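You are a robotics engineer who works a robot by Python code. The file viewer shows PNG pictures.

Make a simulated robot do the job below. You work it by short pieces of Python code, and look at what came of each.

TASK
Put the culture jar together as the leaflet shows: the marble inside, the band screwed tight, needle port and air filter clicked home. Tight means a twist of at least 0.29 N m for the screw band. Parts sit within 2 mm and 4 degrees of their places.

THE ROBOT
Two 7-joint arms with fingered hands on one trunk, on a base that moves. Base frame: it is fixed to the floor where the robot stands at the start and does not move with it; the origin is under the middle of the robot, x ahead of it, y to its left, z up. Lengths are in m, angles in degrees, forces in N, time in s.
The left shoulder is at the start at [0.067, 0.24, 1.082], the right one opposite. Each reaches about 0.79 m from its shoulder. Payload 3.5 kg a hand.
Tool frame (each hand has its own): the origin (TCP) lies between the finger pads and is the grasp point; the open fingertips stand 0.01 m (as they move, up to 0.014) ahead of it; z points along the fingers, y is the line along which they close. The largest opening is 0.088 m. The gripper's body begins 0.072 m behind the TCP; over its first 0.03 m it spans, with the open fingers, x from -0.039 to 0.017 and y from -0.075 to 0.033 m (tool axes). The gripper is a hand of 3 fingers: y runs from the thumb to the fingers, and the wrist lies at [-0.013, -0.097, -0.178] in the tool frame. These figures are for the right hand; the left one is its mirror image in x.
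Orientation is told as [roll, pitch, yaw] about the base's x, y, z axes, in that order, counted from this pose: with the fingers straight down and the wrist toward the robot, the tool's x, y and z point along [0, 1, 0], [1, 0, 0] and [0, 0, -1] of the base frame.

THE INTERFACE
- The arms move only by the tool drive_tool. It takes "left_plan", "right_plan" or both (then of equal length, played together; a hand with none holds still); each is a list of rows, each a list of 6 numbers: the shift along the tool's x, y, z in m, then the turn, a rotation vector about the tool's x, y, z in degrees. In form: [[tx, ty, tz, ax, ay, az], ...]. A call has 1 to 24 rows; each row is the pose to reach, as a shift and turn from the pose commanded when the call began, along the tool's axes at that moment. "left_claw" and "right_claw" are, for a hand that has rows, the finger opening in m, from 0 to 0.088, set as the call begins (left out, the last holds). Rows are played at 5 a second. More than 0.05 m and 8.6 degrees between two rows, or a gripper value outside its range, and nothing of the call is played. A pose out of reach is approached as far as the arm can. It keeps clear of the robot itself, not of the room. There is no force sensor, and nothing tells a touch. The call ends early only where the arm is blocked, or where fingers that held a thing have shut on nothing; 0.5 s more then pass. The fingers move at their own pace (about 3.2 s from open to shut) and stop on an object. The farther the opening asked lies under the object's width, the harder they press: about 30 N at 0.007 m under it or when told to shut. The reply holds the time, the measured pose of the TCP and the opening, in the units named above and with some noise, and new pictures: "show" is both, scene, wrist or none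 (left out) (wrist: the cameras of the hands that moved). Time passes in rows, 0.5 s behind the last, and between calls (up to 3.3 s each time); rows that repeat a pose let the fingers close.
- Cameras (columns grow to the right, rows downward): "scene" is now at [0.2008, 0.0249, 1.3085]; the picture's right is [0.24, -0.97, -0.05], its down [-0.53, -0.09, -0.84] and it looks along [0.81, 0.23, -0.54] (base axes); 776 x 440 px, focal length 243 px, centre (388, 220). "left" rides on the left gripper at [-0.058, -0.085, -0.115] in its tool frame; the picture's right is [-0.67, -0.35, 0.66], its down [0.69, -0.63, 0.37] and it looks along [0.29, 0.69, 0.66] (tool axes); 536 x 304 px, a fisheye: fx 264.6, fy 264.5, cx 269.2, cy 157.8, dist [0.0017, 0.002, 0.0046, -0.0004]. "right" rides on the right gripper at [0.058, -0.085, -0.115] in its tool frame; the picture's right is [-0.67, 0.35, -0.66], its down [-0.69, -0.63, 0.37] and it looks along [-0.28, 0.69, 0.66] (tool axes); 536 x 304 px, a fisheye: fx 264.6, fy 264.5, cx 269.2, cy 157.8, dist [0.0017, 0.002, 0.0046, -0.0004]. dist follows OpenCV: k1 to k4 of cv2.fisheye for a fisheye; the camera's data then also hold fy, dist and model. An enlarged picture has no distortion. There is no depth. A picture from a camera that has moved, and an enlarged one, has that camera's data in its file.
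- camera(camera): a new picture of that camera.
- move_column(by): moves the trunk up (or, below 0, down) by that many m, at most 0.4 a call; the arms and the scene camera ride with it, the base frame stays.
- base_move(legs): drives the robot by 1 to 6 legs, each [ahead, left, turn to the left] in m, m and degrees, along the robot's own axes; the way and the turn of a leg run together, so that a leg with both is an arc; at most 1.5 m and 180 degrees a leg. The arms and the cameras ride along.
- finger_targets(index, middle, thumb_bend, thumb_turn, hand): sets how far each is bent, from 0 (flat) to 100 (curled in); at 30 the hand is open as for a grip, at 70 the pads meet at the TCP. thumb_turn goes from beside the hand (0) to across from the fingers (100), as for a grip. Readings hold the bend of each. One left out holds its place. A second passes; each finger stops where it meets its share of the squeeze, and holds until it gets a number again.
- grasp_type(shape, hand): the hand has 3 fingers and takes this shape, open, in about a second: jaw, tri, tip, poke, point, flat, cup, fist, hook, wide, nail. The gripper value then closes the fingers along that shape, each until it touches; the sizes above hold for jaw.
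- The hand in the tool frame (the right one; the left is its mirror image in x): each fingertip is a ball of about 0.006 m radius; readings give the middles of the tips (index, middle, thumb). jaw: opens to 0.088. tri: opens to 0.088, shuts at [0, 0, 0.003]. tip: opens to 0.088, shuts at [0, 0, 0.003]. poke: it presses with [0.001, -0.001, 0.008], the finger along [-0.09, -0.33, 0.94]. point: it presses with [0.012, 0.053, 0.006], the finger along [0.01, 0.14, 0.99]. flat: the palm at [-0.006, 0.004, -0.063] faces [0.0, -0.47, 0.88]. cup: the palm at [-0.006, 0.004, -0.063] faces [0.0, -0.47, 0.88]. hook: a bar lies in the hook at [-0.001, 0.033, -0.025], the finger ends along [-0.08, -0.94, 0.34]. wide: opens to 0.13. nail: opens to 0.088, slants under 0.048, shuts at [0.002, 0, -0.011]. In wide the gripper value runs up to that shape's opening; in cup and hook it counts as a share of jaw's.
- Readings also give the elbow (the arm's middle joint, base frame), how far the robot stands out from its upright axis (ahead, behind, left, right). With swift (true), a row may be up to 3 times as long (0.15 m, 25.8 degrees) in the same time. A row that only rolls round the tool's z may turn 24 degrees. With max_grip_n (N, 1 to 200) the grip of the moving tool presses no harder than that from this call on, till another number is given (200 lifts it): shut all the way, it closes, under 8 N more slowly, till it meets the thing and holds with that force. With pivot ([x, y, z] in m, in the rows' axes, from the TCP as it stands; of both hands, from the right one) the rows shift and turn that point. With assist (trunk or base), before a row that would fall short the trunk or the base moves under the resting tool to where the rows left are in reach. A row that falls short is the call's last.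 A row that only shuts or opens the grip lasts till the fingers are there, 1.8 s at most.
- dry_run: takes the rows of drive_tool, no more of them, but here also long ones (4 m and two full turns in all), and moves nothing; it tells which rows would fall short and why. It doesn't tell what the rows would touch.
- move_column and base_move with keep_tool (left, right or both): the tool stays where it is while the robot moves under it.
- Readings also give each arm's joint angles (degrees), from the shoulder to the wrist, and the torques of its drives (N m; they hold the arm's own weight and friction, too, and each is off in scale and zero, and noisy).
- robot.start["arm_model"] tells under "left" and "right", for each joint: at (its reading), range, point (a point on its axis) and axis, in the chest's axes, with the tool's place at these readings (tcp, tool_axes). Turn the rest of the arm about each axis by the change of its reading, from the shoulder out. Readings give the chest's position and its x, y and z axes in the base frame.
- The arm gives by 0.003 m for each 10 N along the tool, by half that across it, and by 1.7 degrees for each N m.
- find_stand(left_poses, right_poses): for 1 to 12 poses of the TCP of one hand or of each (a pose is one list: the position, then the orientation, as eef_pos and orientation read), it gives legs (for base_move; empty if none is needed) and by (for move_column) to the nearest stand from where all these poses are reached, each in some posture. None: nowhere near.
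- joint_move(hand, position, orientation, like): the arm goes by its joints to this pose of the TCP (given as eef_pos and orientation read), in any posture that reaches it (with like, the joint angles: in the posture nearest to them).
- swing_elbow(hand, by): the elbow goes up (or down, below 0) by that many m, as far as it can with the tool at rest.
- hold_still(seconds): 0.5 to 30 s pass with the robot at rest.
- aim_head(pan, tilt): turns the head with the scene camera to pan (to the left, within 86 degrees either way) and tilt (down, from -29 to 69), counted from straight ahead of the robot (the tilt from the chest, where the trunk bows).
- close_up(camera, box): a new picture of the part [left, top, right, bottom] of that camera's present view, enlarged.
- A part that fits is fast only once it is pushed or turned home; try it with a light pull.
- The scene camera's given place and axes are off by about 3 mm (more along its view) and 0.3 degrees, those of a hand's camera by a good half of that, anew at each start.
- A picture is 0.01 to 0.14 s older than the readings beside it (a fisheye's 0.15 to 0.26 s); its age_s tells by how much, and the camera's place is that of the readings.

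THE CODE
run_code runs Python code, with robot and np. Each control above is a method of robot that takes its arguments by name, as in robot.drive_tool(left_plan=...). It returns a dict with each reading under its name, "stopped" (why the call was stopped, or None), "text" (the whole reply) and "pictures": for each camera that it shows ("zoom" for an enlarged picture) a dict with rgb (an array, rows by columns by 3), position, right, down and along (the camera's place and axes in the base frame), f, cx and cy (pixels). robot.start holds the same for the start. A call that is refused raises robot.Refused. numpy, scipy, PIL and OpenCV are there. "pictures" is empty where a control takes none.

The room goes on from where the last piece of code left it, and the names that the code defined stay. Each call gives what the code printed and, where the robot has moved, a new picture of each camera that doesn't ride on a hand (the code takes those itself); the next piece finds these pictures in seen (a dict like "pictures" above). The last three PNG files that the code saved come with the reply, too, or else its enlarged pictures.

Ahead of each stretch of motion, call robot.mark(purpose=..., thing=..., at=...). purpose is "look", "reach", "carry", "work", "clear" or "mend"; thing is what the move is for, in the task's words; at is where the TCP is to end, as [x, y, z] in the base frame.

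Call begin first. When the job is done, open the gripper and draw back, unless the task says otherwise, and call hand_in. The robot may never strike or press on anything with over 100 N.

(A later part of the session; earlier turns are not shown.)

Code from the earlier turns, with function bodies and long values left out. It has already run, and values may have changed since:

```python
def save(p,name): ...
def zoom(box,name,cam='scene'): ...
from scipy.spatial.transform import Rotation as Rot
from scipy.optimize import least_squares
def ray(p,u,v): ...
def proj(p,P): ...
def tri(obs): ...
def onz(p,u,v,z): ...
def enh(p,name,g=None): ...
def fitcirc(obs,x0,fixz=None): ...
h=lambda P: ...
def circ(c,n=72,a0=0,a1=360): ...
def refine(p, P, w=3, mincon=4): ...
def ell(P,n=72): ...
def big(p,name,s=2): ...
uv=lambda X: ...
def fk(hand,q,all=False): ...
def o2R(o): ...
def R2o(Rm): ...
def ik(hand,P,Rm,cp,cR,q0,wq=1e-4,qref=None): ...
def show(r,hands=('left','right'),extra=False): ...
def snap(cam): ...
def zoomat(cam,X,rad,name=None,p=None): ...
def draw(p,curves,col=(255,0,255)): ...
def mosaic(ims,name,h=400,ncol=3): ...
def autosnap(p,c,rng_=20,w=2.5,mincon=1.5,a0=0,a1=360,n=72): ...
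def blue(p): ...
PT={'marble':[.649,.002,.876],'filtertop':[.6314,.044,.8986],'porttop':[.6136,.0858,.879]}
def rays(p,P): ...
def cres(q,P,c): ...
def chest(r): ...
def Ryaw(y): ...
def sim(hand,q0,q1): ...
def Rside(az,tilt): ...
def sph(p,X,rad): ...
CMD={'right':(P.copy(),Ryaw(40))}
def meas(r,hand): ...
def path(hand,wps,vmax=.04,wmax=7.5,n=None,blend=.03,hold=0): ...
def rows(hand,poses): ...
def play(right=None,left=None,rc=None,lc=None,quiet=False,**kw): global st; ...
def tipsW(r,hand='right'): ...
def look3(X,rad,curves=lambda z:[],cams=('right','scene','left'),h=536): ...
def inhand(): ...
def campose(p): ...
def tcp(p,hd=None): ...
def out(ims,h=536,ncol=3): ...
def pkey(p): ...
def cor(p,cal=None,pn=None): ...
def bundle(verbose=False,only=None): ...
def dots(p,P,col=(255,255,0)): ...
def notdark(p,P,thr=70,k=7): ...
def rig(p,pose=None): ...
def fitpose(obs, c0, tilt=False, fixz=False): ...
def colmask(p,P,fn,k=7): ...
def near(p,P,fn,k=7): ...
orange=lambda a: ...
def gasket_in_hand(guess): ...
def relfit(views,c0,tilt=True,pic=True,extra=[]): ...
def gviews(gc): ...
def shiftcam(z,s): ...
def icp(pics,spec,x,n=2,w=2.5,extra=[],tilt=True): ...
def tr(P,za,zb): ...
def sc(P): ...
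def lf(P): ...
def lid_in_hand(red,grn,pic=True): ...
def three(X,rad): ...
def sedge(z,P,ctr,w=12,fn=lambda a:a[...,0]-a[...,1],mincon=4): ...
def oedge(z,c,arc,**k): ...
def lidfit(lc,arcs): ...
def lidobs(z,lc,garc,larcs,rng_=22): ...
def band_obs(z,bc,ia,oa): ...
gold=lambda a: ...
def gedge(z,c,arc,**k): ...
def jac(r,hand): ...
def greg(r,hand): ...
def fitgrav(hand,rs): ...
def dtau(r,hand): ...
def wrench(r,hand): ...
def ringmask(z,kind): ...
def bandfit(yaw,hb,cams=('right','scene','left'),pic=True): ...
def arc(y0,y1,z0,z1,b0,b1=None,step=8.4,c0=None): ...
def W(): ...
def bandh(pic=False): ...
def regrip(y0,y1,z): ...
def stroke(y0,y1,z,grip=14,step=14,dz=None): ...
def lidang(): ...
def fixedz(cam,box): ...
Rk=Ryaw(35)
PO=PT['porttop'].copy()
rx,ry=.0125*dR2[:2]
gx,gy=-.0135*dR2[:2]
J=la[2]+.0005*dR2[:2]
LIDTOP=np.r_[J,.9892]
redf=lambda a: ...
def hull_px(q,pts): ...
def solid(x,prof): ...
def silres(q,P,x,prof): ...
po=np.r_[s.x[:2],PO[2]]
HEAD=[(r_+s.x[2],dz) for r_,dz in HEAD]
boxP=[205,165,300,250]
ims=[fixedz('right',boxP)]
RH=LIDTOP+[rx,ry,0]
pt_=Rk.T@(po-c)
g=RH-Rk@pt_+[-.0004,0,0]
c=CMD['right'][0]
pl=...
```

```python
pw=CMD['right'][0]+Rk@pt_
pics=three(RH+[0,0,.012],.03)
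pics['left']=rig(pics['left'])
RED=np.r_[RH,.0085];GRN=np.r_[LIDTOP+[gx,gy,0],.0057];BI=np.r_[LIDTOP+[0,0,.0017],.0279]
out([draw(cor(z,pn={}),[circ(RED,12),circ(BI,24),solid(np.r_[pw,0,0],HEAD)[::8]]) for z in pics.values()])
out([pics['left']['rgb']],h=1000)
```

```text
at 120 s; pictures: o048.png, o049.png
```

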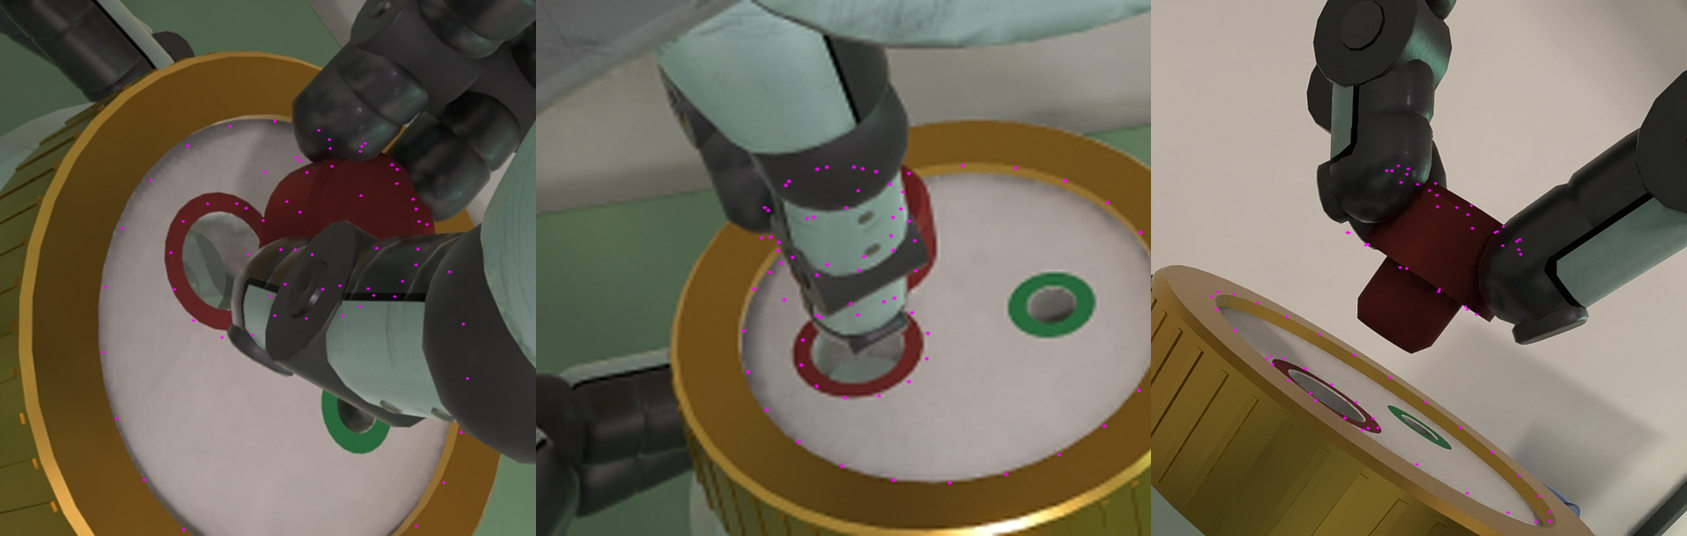

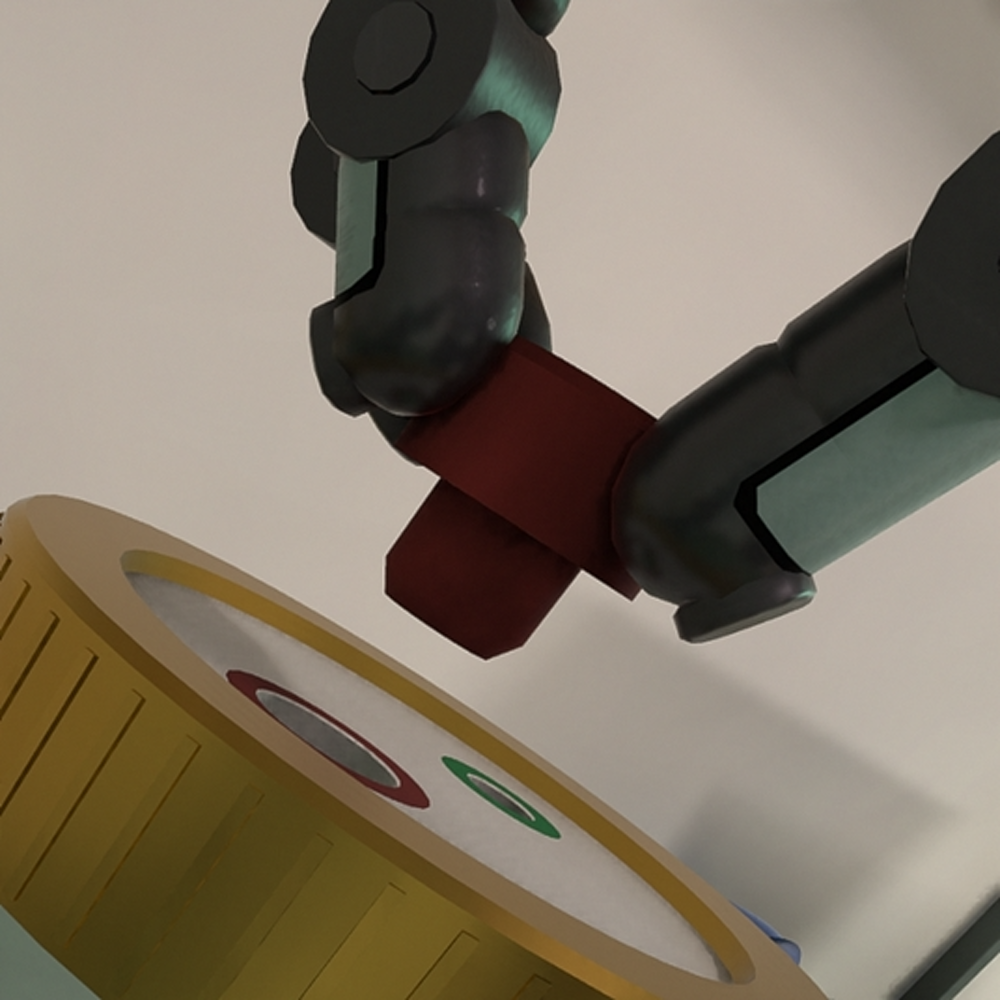

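```python
def silfit(views,x0,profs,p0=(),tiltw=1,pic=True):
    cams=list(views);Q={k:cor(views[k][0],pn={}) for k in cams};n=5+3*len(cams)
    def sh(x,i): q=dict(Q[cams[i]]);q['position']=q['position']+x[5+3*i:8+3*i];return q
    def res(v):
        x=X0+v*1e-3;pr=profs(x[n:]);o=[]
        for i,k in enumerate(cams):
            q=sh(x,i)
            for P,c in views[k][1]:
                if len(P):o.append(cres(q,P,np.array(c))*1000)
            for P,j in views[k][2]:
                if len(P):o.append(silres(q,np.array(P,float),x,pr[j]))
        return np.concatenate(o+[x[3:5]*tiltw,np.repeat(x[5:n],36)*1000*.04])
    X0=np.r_[x0[:3],0,0,np.zeros(3*len(cams)),p0] if len(x0)<=5 else np.array(x0)
    jac_=lambda v:np.array([(res(v+.02*e)-res(v-.02*e))/.04 for e in np.eye(len(v))]).T
    s=least_squares(res,np.zeros(len(X0)),jac_,loss='soft_l1',f_scale=.1,max_nfev=40);x=X0+s.x*1e-3
    print('obj',x[:3],'tilt',np.degrees(x[3:5]).round(2),'med',np.median(np.abs(s.fun[:-2-108*len(cams)])).round(3),{k:(x[5+3*i:8+3*i]*1000).round(1) for i,k in enumerate(cams)},'par',x[n:])
    if pic:
        ims=[]
        for i,k in enumerate(cams):
            q=sh(x,i);a=draw(q,[circ(c,16) for P,c in views[k][1]])
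            for pr in profs(x[n:]): a=dots(a,hull_px(q,solid(x,pr))[::2],(0,255,255))
            for e in views[k][1]+views[k][2]: a=dots(a,e[0])
            ims.append(a)
        out(ims)
    return x
def snappts(z,P,w=3):
    P=np.array(P,float);s=np.r_[0,np.cumsum(np.linalg.norm(np.diff(P,axis=0),axis=1))];t=np.linspace(0,s[-1],max(3,int(s[-1]/4)))
    return refine(z,np.c_[np.interp(t,s,P[:,0]),np.interp(t,s,P[:,1])],w,1.0).reshape(-1,2)
def ring(z,c,kind,arc=(0,360),rng_=18):
    P=autosnap(z,c,rng_,a0=arc[0],a1=arc[1]);P=near(z,P,lambda a:ringmask(z,kind),5)
    return near(z,P,lambda a:(a.min(-1)>60)&(a[...,0]>=a[...,1])&(a[...,0]<1.3*a[...,2]),7)
zR,zS,zL=pics['right'],pics['scene'],pics['left'];k=.536
LL=lambda *ls:np.vstack([snappts(zL,k*np.array(l)) for l in ls])
views={'right':(zR,[(ring(zR,RED,'red',(0,200)),RED),(ring(zR,GRN,'grn',(100,240)),GRN),(autosnap(zR,BI,10,a0=70,a1=150),BI)],[(snappts(zR,[(264,208),(267,195),(277,178),(295,166)]),0),(snappts(zR,[(388,154),(397,159),(404,166)]),0),(snappts(zR,[(432,220),(435,230)]),0)]),
'scene':(zS,[(ring(zS,RED,'red',(90,300)),RED),(ring(zS,GRN,'grn'),GRN),(autosnap(zS,BI,10,a0=110,a1=250),BI)],[(snappts(zS,sc([(918,178),(930,200),(936,235),(933,262),(915,287)])),0)]),
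'left':(zL,[(ring(zL,RED,'red'),RED),(ring(zL,GRN,'grn'),GRN),(autosnap(zL,BI,10),BI)],[(LL([(555,354),(600,381),(645,412)],[(422,468),(437,477)],[(590,575),(628,597)]),0),(k*np.array([(637,593),(635,597),(397,445)]),0),(LL([(435,488),(392,548)],[(575,577),(530,640)],[(386,562),(385,588)],[(492,658),(520,649)],[(395,601),(440,632),(478,655)]),1)])}
STEM=lambda p:[(p[0],-.009),(p[0],-p[1]+p[2]),(p[0]-p[3],-p[1])]
x=silfit(views,pw,lambda p:[HEAD,STEM(p)],(.0056,.0175,.0018,.0013))
ps=x[-4:];tip=x[:3]+Rot.from_rotvec([x[3],x[4],0]).apply([0,0,-ps[1]]);print('top',(x[:3]-RH)*1000,'tip',(tip-RH)*1000)
```

```text
obj [0.5891 0.3847 1.0161] tilt [ 0.8  -0.27] med 0.051 {'right': array([ 0.2, -1.1,  0.3]), 'scene': array([-0. , -0.9,  0. ]), 'left': array([1. , 0.2, 0. ])} par [0.0056 0.0171 0.0019 0.0013]
top [ 1.6492 -2.9053 26.9084] tip [ 1.729  -2.6662  9.8519]
at 120 s; pictures: o050.png
```

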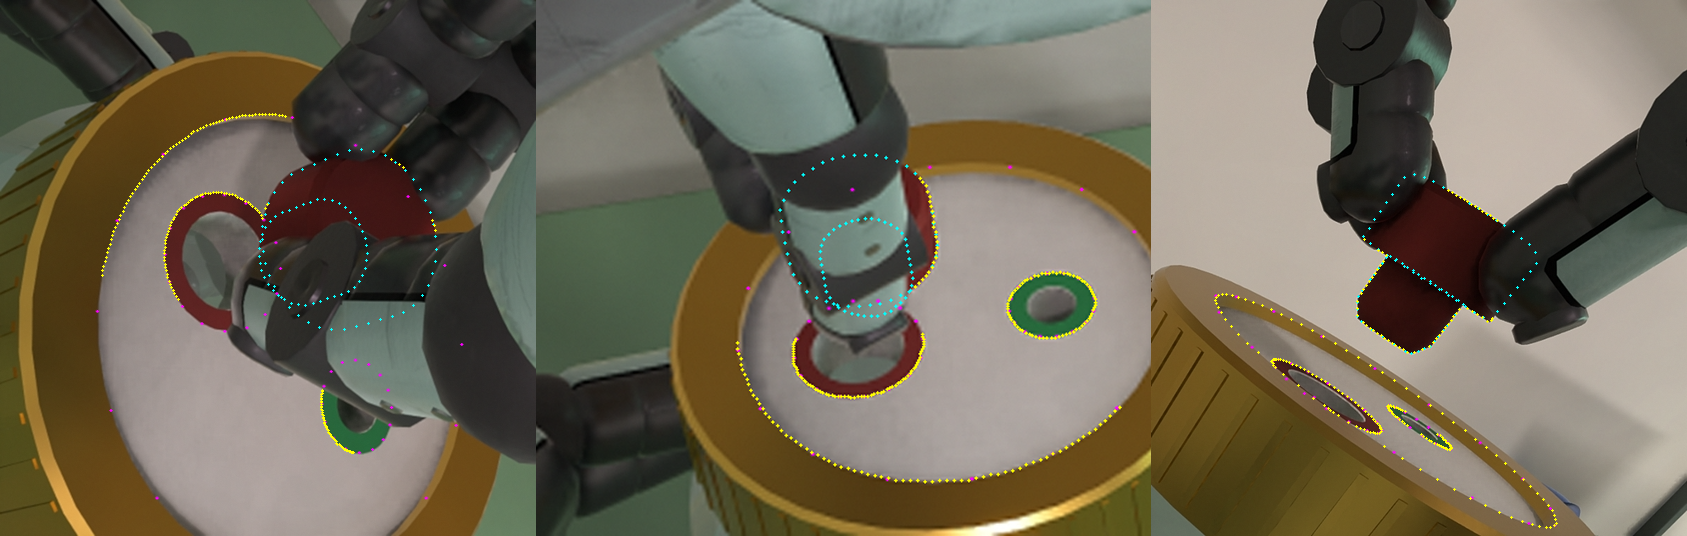

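```python
c=CMD['right'][0];d=RH-tip
cP=c+[d[0],d[1]+.0001,0];ZP0=c[2]-(x[2]-RH[2]-.009)   # TCP z with head flush
xP=x.copy()
play(right=path('right',[(cP+[0,0,-.005],Rk),([cP[0],cP[1],ZP0+.005],Rk)],n=5,blend=0));W()
def portlook(hgap):
    pics=three(RH+[0,0,.008],.028);pics['left']=rig(pics['left']);ims=[]
    for i,(k_,z) in enumerate(pics.items()):
        q=shiftcam(z,xP[5+3*i:8+3*i]);ims.append(dots(draw(q,[circ(GRN,12),circ(BI,24)]),hull_px(q,solid(np.r_[RH+[0,0,.009+hgap],0,0],HEAD))[::3],(0,255,255)))
    out(ims);return pics
pics=portlook(.005)
```

```text
t 121.8 stopped None
right [0.5858, 0.3921, 1.0045] [0.0, 0.1, 35.2] w 0.0113 bend [68.0, 65.0, 65.0, 100.0]
   q [61.7, 21.7, -55.2, 92.3, 61.3, -99.4, 88.6] tau [13.54, 1.57, 6.48, 2.08, -0.3, 0.0, 0.01] el [0.507, 0.0402, 1.1374]
   tips [[0.0063, 0.0092, 0.0024], [-0.0091, 0.0123, 0.0033], [0.0, -0.0134, 0.0028]]
   err mm [ 1.3714 -0.0557 -0.5916] deg [-0.06  0.08  0.2 ]
R [ 0.2   0.55  0.44 -0.08 -0.09 -0.06] L [ 0.13 -0.28  0.74 -0.02  0.02 -0.04] Lw 0.0747 [[-0.0043, 0.0437, 0.0038], [0.0092, 0.0428, 0.0039], [-0.0001, -0.0432, 0.0013]] [-75.0, 0.2, 17.4]
at 122 s; pictures: scene, o051.png
```

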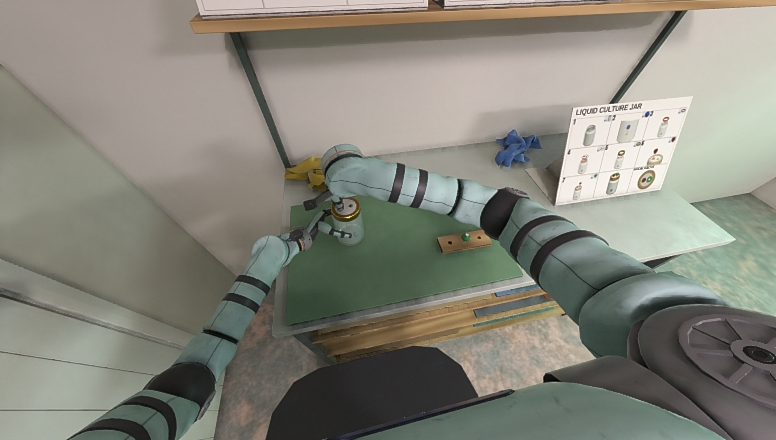

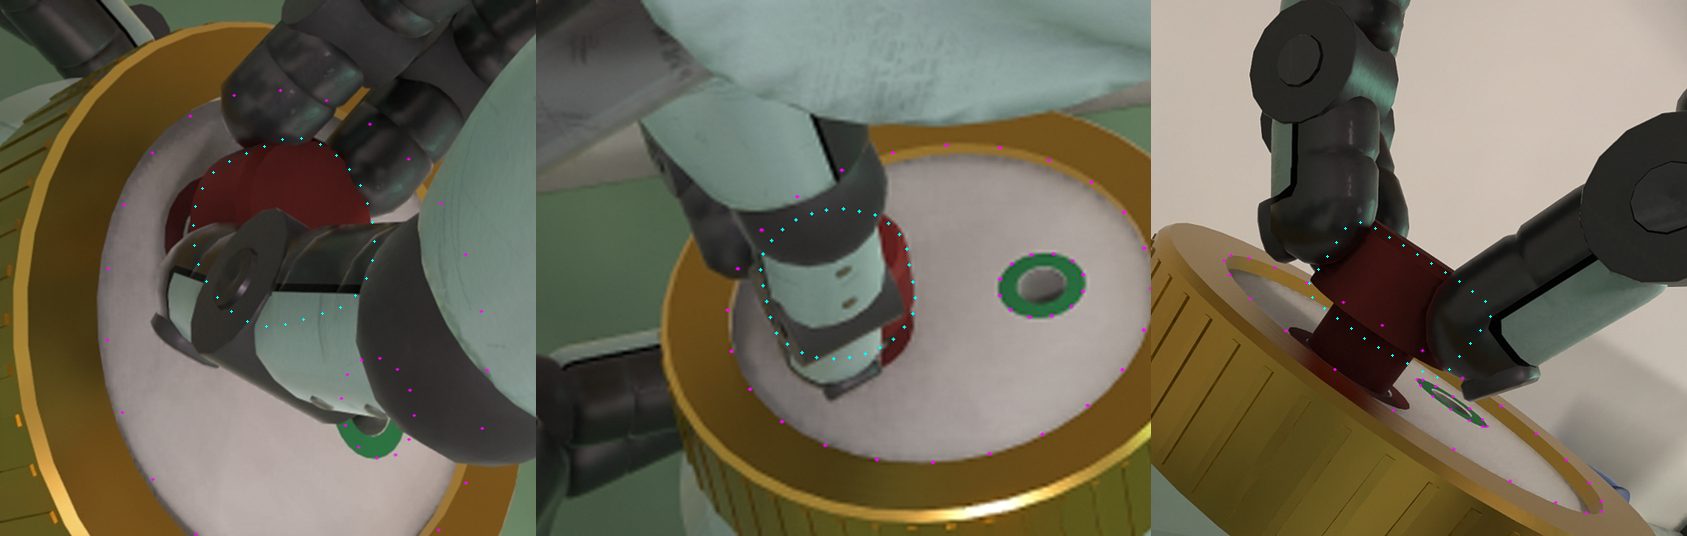

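```python
robot.mark(purpose='work',thing='needle port',at=[float(cP[0]),float(cP[1]),float(ZP0-.003)])
play(right=path('right',[([cP[0],cP[1],ZP0-.003],Rk)],n=4));W()
pics=portlook(0)
out([zoomat('left',RH+[0,0,.003],.018)['rgb']],h=900)
```

```text
t 123.0 stopped None
right [0.5851, 0.3917, 0.9992] [0.1, 0.0, 35.2] w 0.0119 bend [68.0, 66.0, 64.0, 100.0]
   q [61.1, 21.6, -55.6, 92.0, 60.2, -98.3, 88.3] tau [10.83, 2.03, 4.5, 0.87, 0.24, 0.03, -0.07] el [0.506, 0.039, 1.1343]
   tips [[0.0047, 0.0087, 0.0031], [-0.0094, 0.012, 0.0033], [0.0006, -0.0125, 0.0017]]
   err mm [ 0.6714 -0.4557  2.1084] deg [0.08 0.06 0.2 ]
R [ 0.78  0.84 -5.89 -0.02  0.02  0.06] L [ 0.86 -1.22  1.14  0.    0.09  0.02] Lw 0.0747 [[-0.0043, 0.0437, 0.0038], [0.0092, 0.0428, 0.0039], [-0.0001, -0.0432, 0.0013]] [-75.0, 0.2, 17.4]
at 123 s; pictures: scene, o052.png, o053.png
```

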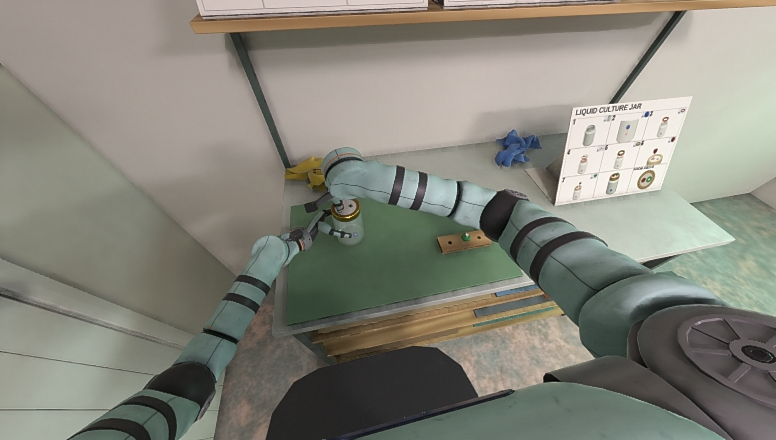

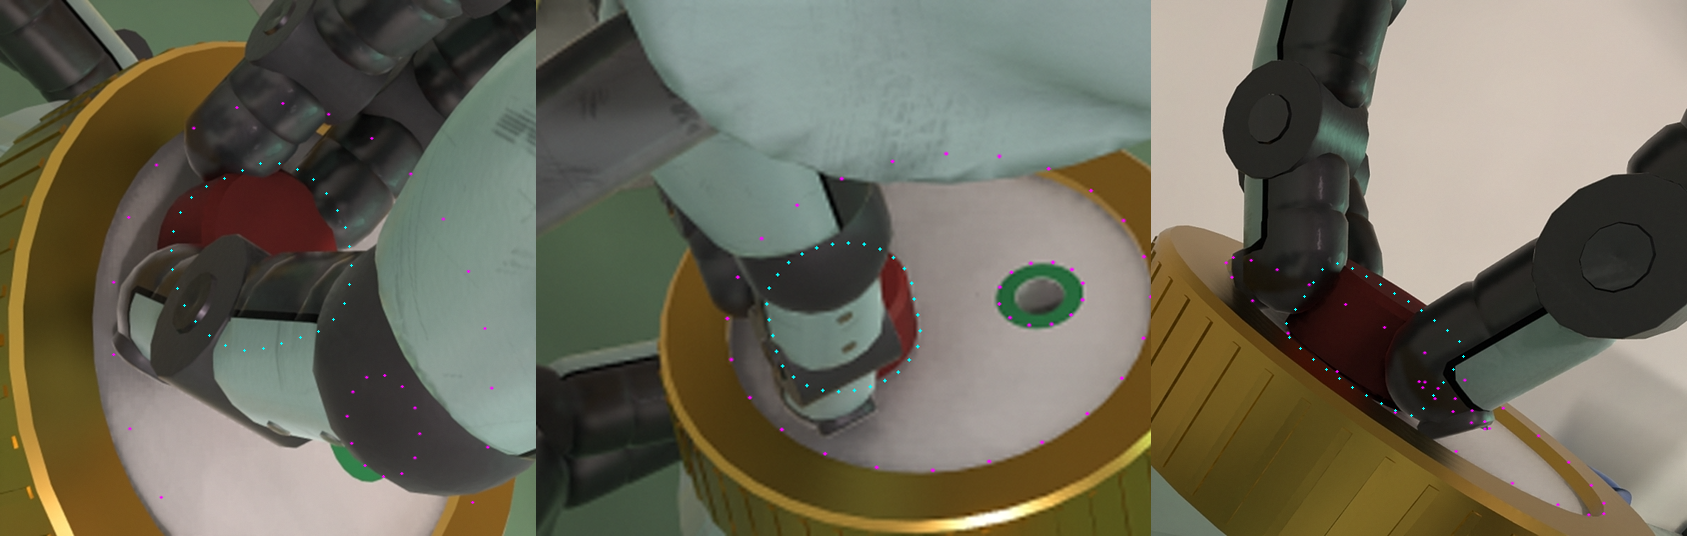

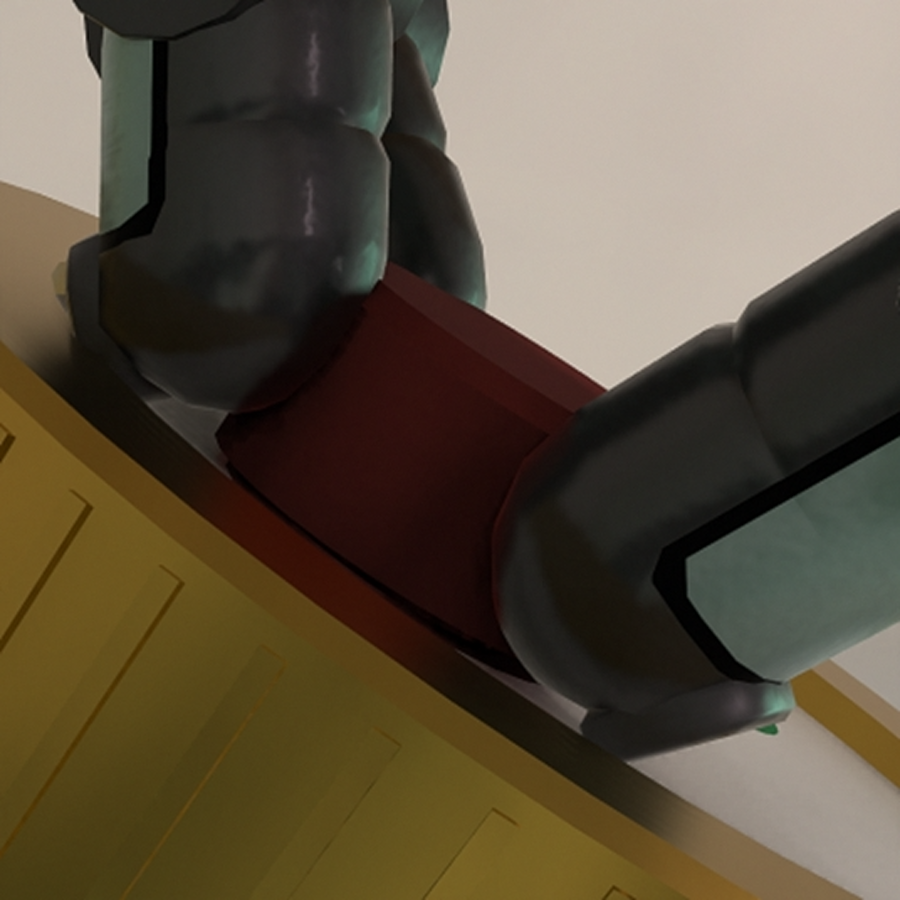

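```python
uP=proj(snap('left'),RH+[0,0,.003])[0].astype(int);boxLP=[int(uP[0]-36),int(uP[1]-36),int(uP[0]+36),int(uP[1]+36)]
ims=[fixedz('left',boxLP)]
play(right=path('right',[([cP[0],cP[1],ZP0-.007],Rk)],n=3));W()
ims.append(fixedz('left',boxLP))
gam=lambda a:(255*(a/255.)**.55).astype(np.uint8)
out([gam(a) for a in ims],h=850)
```

```text
t 123.9 stopped None
right [0.5849, 0.3917, 0.9987] [0.2, 0.0, 35.2] w 0.0118 bend [68.0, 66.0, 64.0, 100.0]
   q [61.0, 21.6, -55.5, 91.8, 60.1, -98.1, 88.0] tau [7.39, 1.71, 2.41, -0.59, 0.78, -0.27, -0.16] el [0.506, 0.039, 1.1343]
   tips [[0.0047, 0.0087, 0.0031], [-0.01, 0.01, 0.0016], [0.0006, -0.0125, 0.0017]]
   err mm [ 0.4714 -0.4557  5.6084] deg [0.16 0.12 0.2 ]
R [  0.35   0.07 -12.55  -0.1   -0.02   0.02] L [ 0.07 -1.53  1.39 -0.02  0.05  0.02] Lw 0.0748 [[-0.0043, 0.0437, 0.0038], [0.0092, 0.0428, 0.0039], [-0.0001, -0.0432, 0.0013]] [-75.0, 0.2, 17.4]
at 124 s; pictures: scene, o054.png
```

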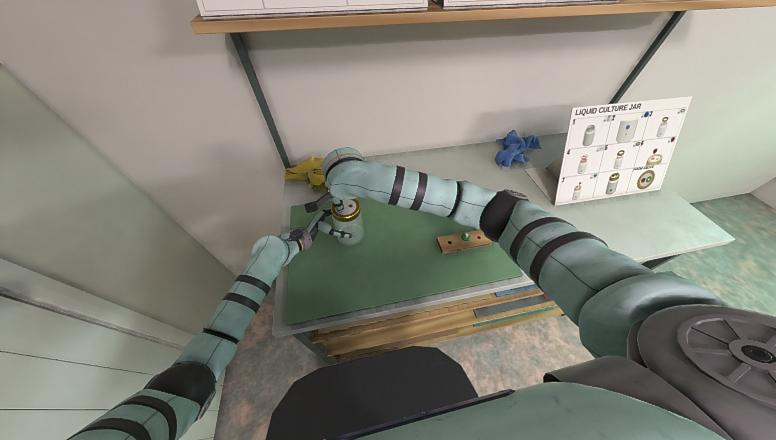

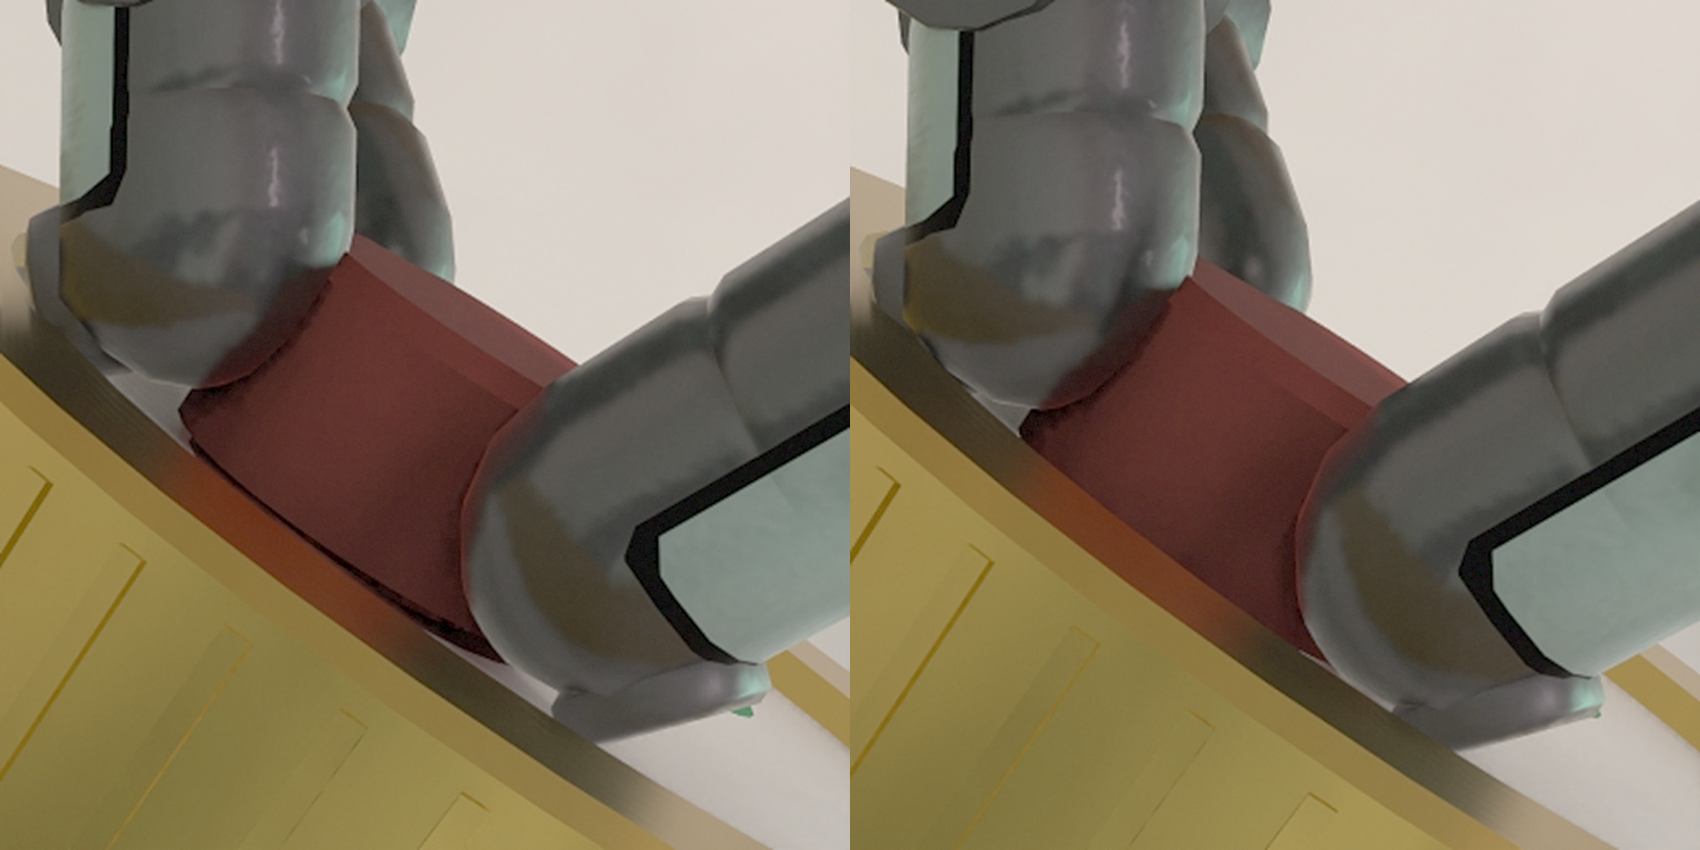

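```python
play(right=path('right',[([cP[0],cP[1],ZP0+.0017],Rk)],n=3));W()
ims.append(fixedz('left',boxLP))
out([gam(a) for a in ims[-2:]],h=850)
```

```text
t 124.8 stopped None
right [0.5857, 0.3938, 1.0004] [0.0, 0.2, 35.2] w 0.0123 bend [68.0, 65.0, 63.0, 100.0]
   q [61.3, 21.5, -55.4, 91.9, 60.6, -98.8, 88.4] tau [14.03, 1.22, 7.62, 3.44, -0.39, 0.21, 0.08] el [0.5064, 0.0398, 1.136]
   tips [[0.0047, 0.0087, 0.0031], [-0.0089, 0.0126, 0.0023], [0.0006, -0.0125, 0.0017]]
   err mm [ 1.2714  1.6443 -1.3916] deg [-0.12  0.16  0.2 ]
R [-0.94  0.22  3.43  0.03 -0.11 -0.06] L [-2.1  -1.17 -0.03  0.08 -0.01  0.43] Lw 0.0744 [[-0.0043, 0.0437, 0.0038], [0.0092, 0.0428, 0.0039], [-0.0013, -0.0427, 0.002]] [-75.1, 0.2, 17.4]
at 125 s; pictures: scene, o055.png
```

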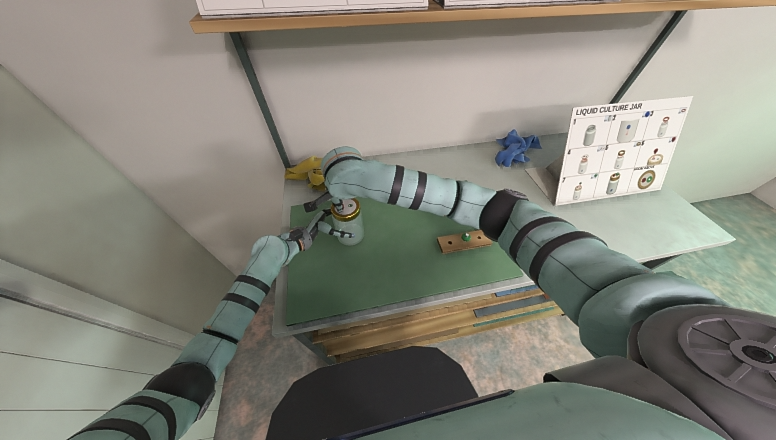

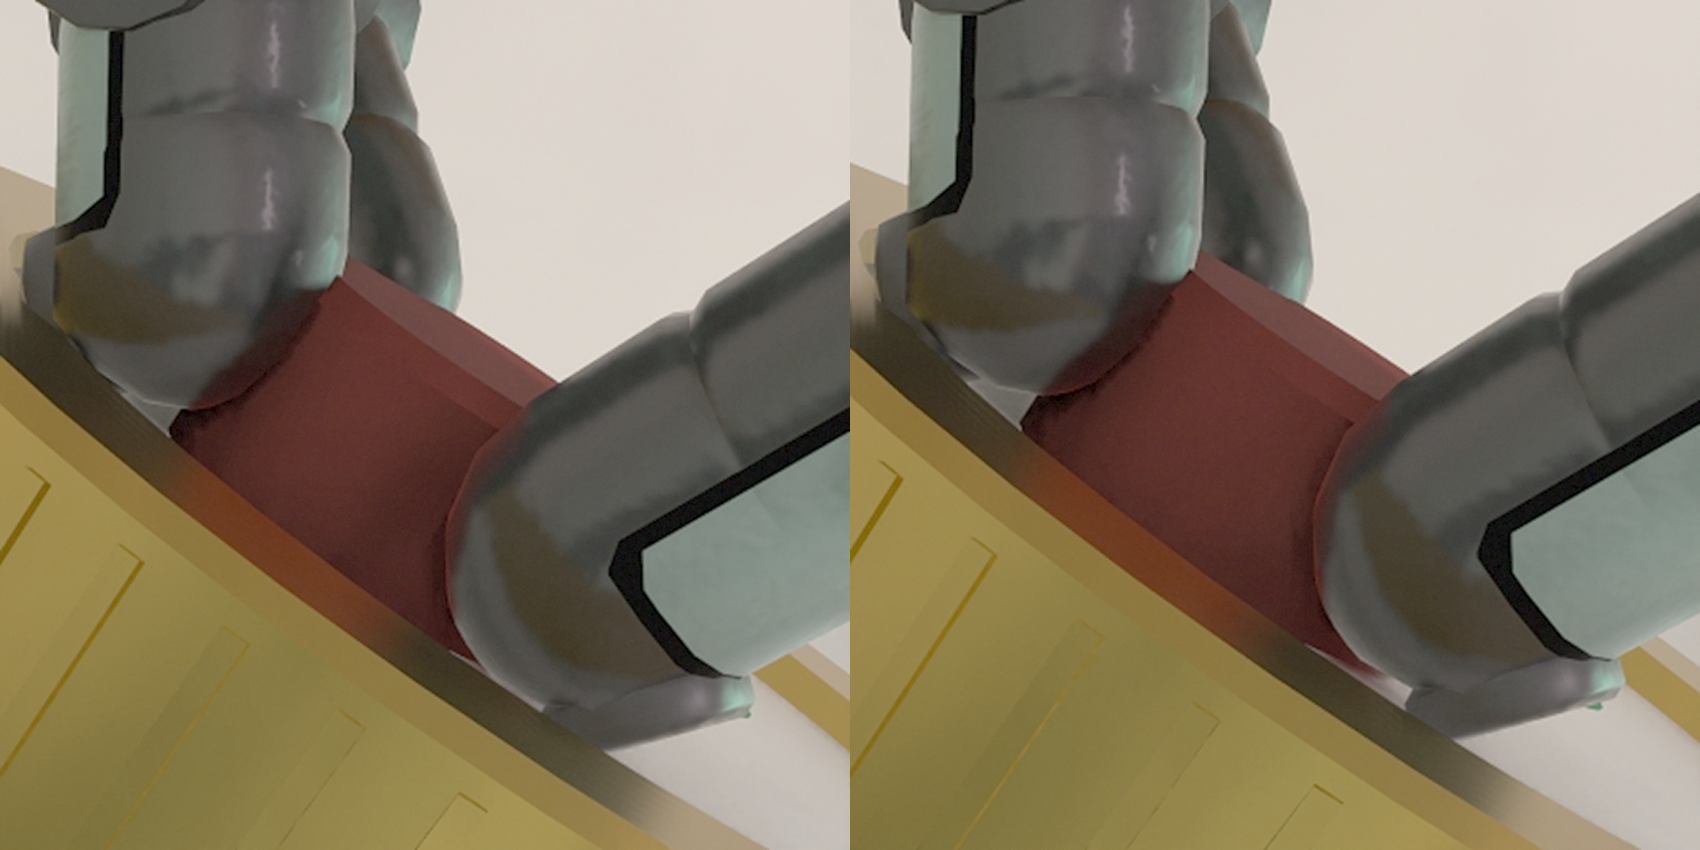

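```python
c=CMD['right'][0]
robot.mark(purpose='clear',thing='needle port',at=[float(c[0]),float(c[1]),1.03])
play(right=[CMD['right']],rc=.021,quiet=True);W()
FI=PT['filtertop'].copy();fi=FI+np.r_[po[:2]-PO[:2],0]*.6;g=fi+Rk@[.0027,.0003,0]
robot.mark(purpose='reach',thing='air filter',at=[float(g[0]),float(g[1]),0.894])
pl=path('right',[([c[0],c[1],1.04],Rk),([c[0]+.012,c[1]-.11,1.035],Rk),([g[0],g[1],.98],Rk),([g[0],g[1],.92],Rk)],vmax=.035,blend=.022)
print(np.array([p for p,_ in pl])[:5])
play(right=pl,rc=.04)
```

```text
R [-0.33 -0.6   0.2  -0.   -0.05 -0.05] L [ 0.66 -0.03  0.87 -0.03  0.02 -0.07] Lw 0.0744 [[-0.0049, 0.0423, 0.0044], [0.0092, 0.0428, 0.0039], [-0.0008, -0.0427, 0.0019]] [-75.0, 0.1, 17.4]
[[0.5844 0.3922 1.0085]
 [0.5846 0.3909 1.0272]
 [0.5866 0.372  1.039 ]
 [0.5902 0.3388 1.0376]
 [0.5939 0.3056 1.0361]]
t 130.3 stopped None
right [0.6291, 0.0499, 0.9201] [0.1, 0.1, 35.2] w 0.0397 bend [52.0, 52.0, 52.0, 100.0]
   q [15.8, 69.4, -33.6, 116.3, 57.5, -59.1, 53.5] tau [6.9, 8.02, 6.72, 2.07, -0.05, 0.14, 0.04] el [0.4075, -0.2584, 1.1538]
   tips [[0.0052, 0.0266, 0.0024], [-0.0098, 0.0257, 0.0042], [0.0003, -0.0275, 0.0017]]
   err mm [-0.0912  1.3497  0.1   ] deg [0.02 0.14 0.2 ]
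at 130 s; pictures: scene
```

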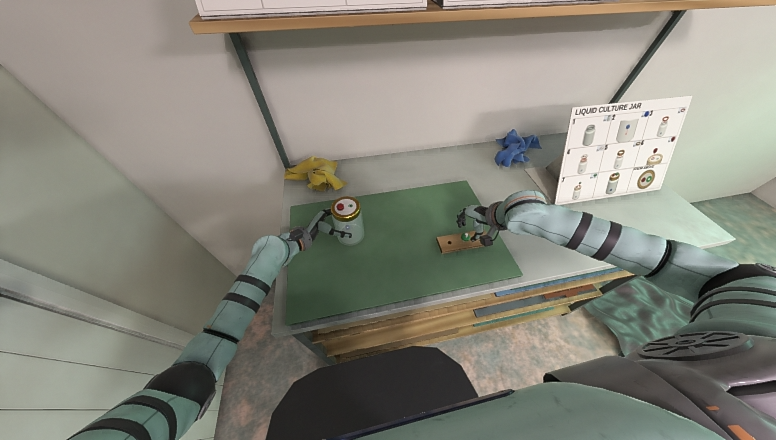

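```python
out([zoomat('left',[*J,.985],.045)['rgb'],zoomat('scene',[*J,.985],.045)['rgb']],h=700)
grnf=lambda a:(2*a[...,1]-a[...,0]-a[...,2])/(a.sum(-1)+20)*300
DISC=[(.0125,-.010),(.0125,-.017)]
z=rig(zoomat('right',FI-[0,0,.013],.024));q=cor(z,pn={});Hh=hull_px(q,solid(np.r_[fi,0,0],DISC));P=sedge(z,Hh,Hh.mean(0),w=25,fn=grnf)
Pt=autosnap(z,np.r_[fi,.004],25)
def f_(v):
    v=v*1e-3;X=np.r_[fi[:2]+v[:2],FI[2],0,0]
    return np.r_[silres(q,P,X,[(.0125+v[2],-.010+v[3]),(.0125+v[2],-.017+v[4])]),cres(q,Pt,np.r_[X[:3],.004+v[5]])*1000]
s=least_squares(f_,np.zeros(6),lambda v:np.array([(f_(v+.02*e)-f_(v-.02*e))/.04 for e in np.eye(6)]).T,loss='cauchy',f_scale=.2);print(s.x,np.median(np.abs(s.fun)))
v=s.x*1e-3;fi2=np.r_[fi[:2]+v[:2],FI[2]];DISC=[(.0125+v[2],-.010+v[3]),(.0125+v[2],-.017+v[4])];RT=.004+v[5];print(fi2,FI)
out([dots(draw(q,[solid(np.r_[fi2,0,0],DISC)[::3]]),np.r_[P,Pt]),zoomat('scene',FI,.04)['rgb']],h=700)
```

```text
[ 0.7649  0.2051 -0.019   0.018   0.6064  0.0872] 0.018535570823659482
[0.6313 0.0464 0.9023] [0.6301 0.0451 0.9023]
at 130 s; pictures: o056.png, o057.png
```

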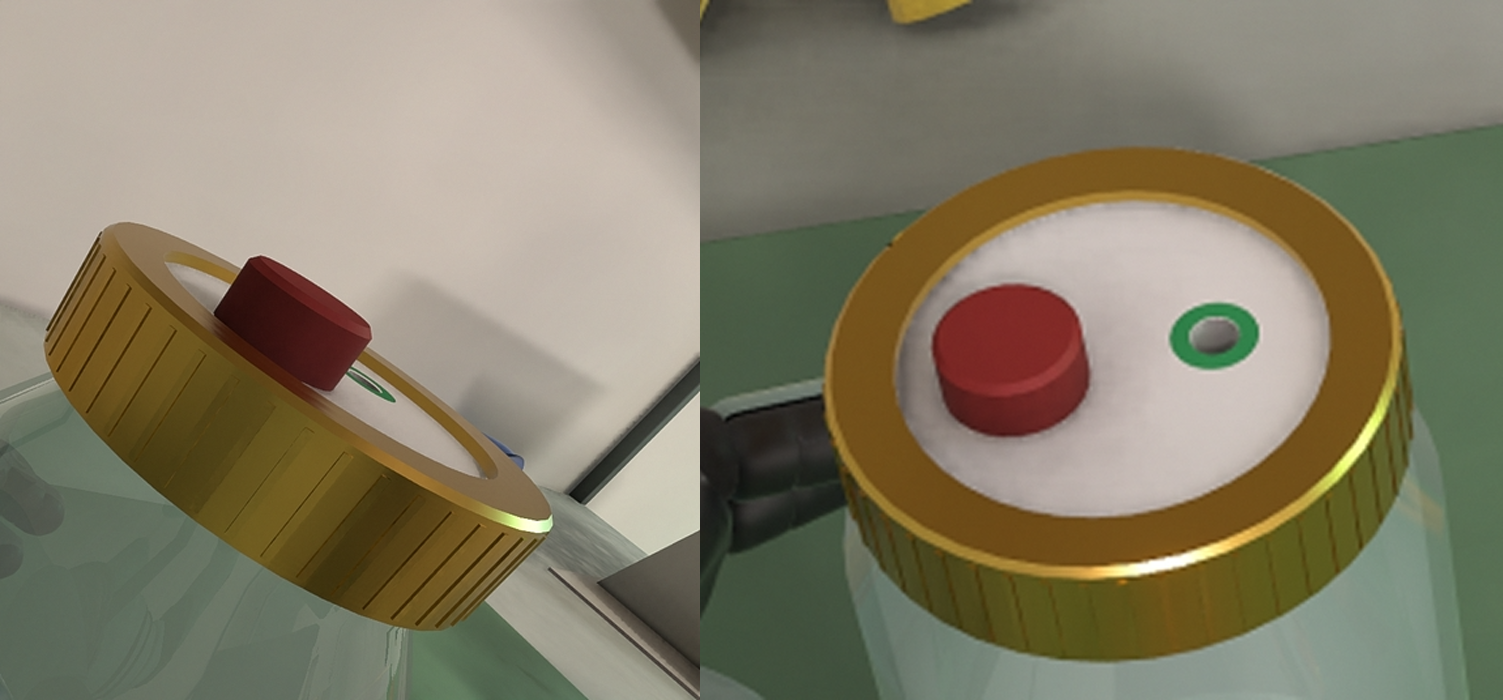

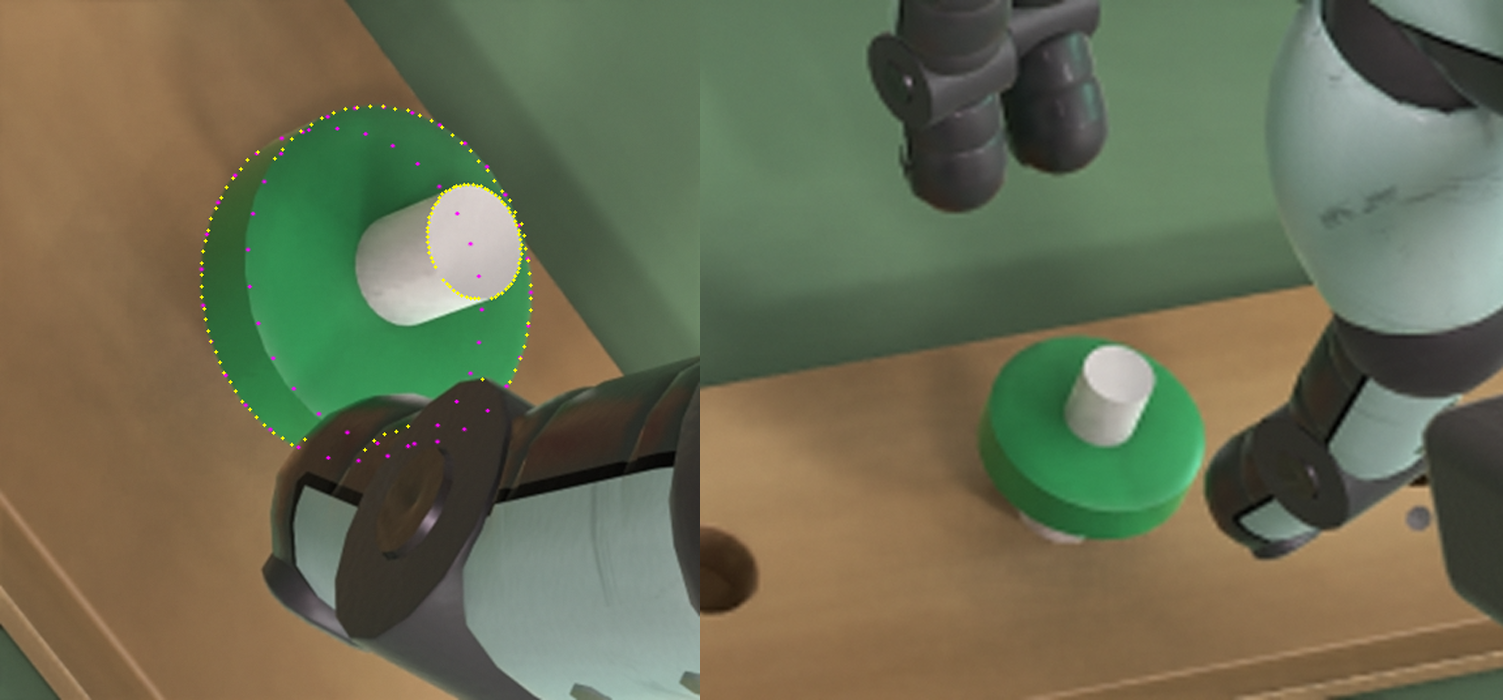

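```python
la=lidang() ;g=fi2+Rk@[.0035,0,0]
z=zoomat('scene',[*J,.99],.045);q=cor(z,pn={});print(fitpose([(q,autosnap(z,GRN,15),.0057,0)],GRN,fixz=True),GRN,fitpose([(q,autosnap(z,BI,15),.0279,0)],BI,fixz=True),BI)
play(right=path('right',[([g[0],g[1],.8932],Rk)],n=4));W()
play(right=[CMD['right']],rc=.008,max_grip_n=14);W()
boxP=[200,155,305,255];ims=[fixedz('right',boxP),zoomat('scene',FI-[0,0,.012],.03)['rgb']]
out(ims,h=700)
```

```text
(array([0.6002, 0.3644, 0.9892]), array([ 0., -0.]), 0.036) [0.5998 0.3647 0.9892 0.0057] (array([0.594 , 0.376 , 0.9909]), array([ 0., -0.]), 0.066) [0.5934 0.3766 0.9909 0.0279]
t 131.4 stopped None
right [0.6298, 0.0498, 0.8931] [0.1, 0.1, 35.3] w 0.0397 bend [52.0, 52.0, 52.0, 100.0]
   q [14.7, 66.4, -35.0, 113.0, 53.9, -56.6, 51.7] tau [6.49, 8.19, 6.57, 2.04, -0.1, 0.15, 0.08] el [0.4006, -0.2514, 1.137]
   tips [[0.0052, 0.0266, 0.0024], [-0.0098, 0.0257, 0.0042], [0.0003, -0.0275, 0.0017]]
   err mm [ 0.5485  0.5613 -0.1   ] deg [0.02 0.14 0.3 ]
R [ 0.39  0.23 -0.37 -0.06 -0.04 -0.13] L [-1.45  0.32  1.21 -0.    0.02  0.2 ] Lw 0.0735 [[-0.0043, 0.0429, 0.0026], [0.0092, 0.0428, 0.0039], [-0.0008, -0.0427, 0.0019]] [-74.9, 0.2, 17.4]
t 132.7 stopped None
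right [0.6298, 0.0498, 0.8932] [0.1, 0.1, 35.2] w 0.0172 bend [64.0, 61.0, 61.0, 100.0]
   q [14.7, 66.4, -34.9, 113.0, 53.9, -56.6, 51.8] tau [6.66, 7.95, 6.44, 2.35, -0.02, 0.2, -0.02] el [0.4006, -0.2514, 1.137]
   tips [[0.006, 0.013, 0.0029], [-0.0103, 0.0145, 0.0036], [0.0007, -0.0159, 0.0023]]
   err mm [0.5485 0.5613 0.    ] deg [0.02 0.14 0.2 ]
R [-0.07  0.51 -0.13 -0.07 -0.02  0.01] L [-0.32  0.44  0.95  0.01  0.02  0.04] Lw 0.0735 [[-0.0043, 0.0429, 0.0026], [0.0092, 0.0428, 0.0039], [-0.0008, -0.0427, 0.0019]] [-74.9, 0.2, 17.4]
at 133 s; pictures: scene, o058.png
```

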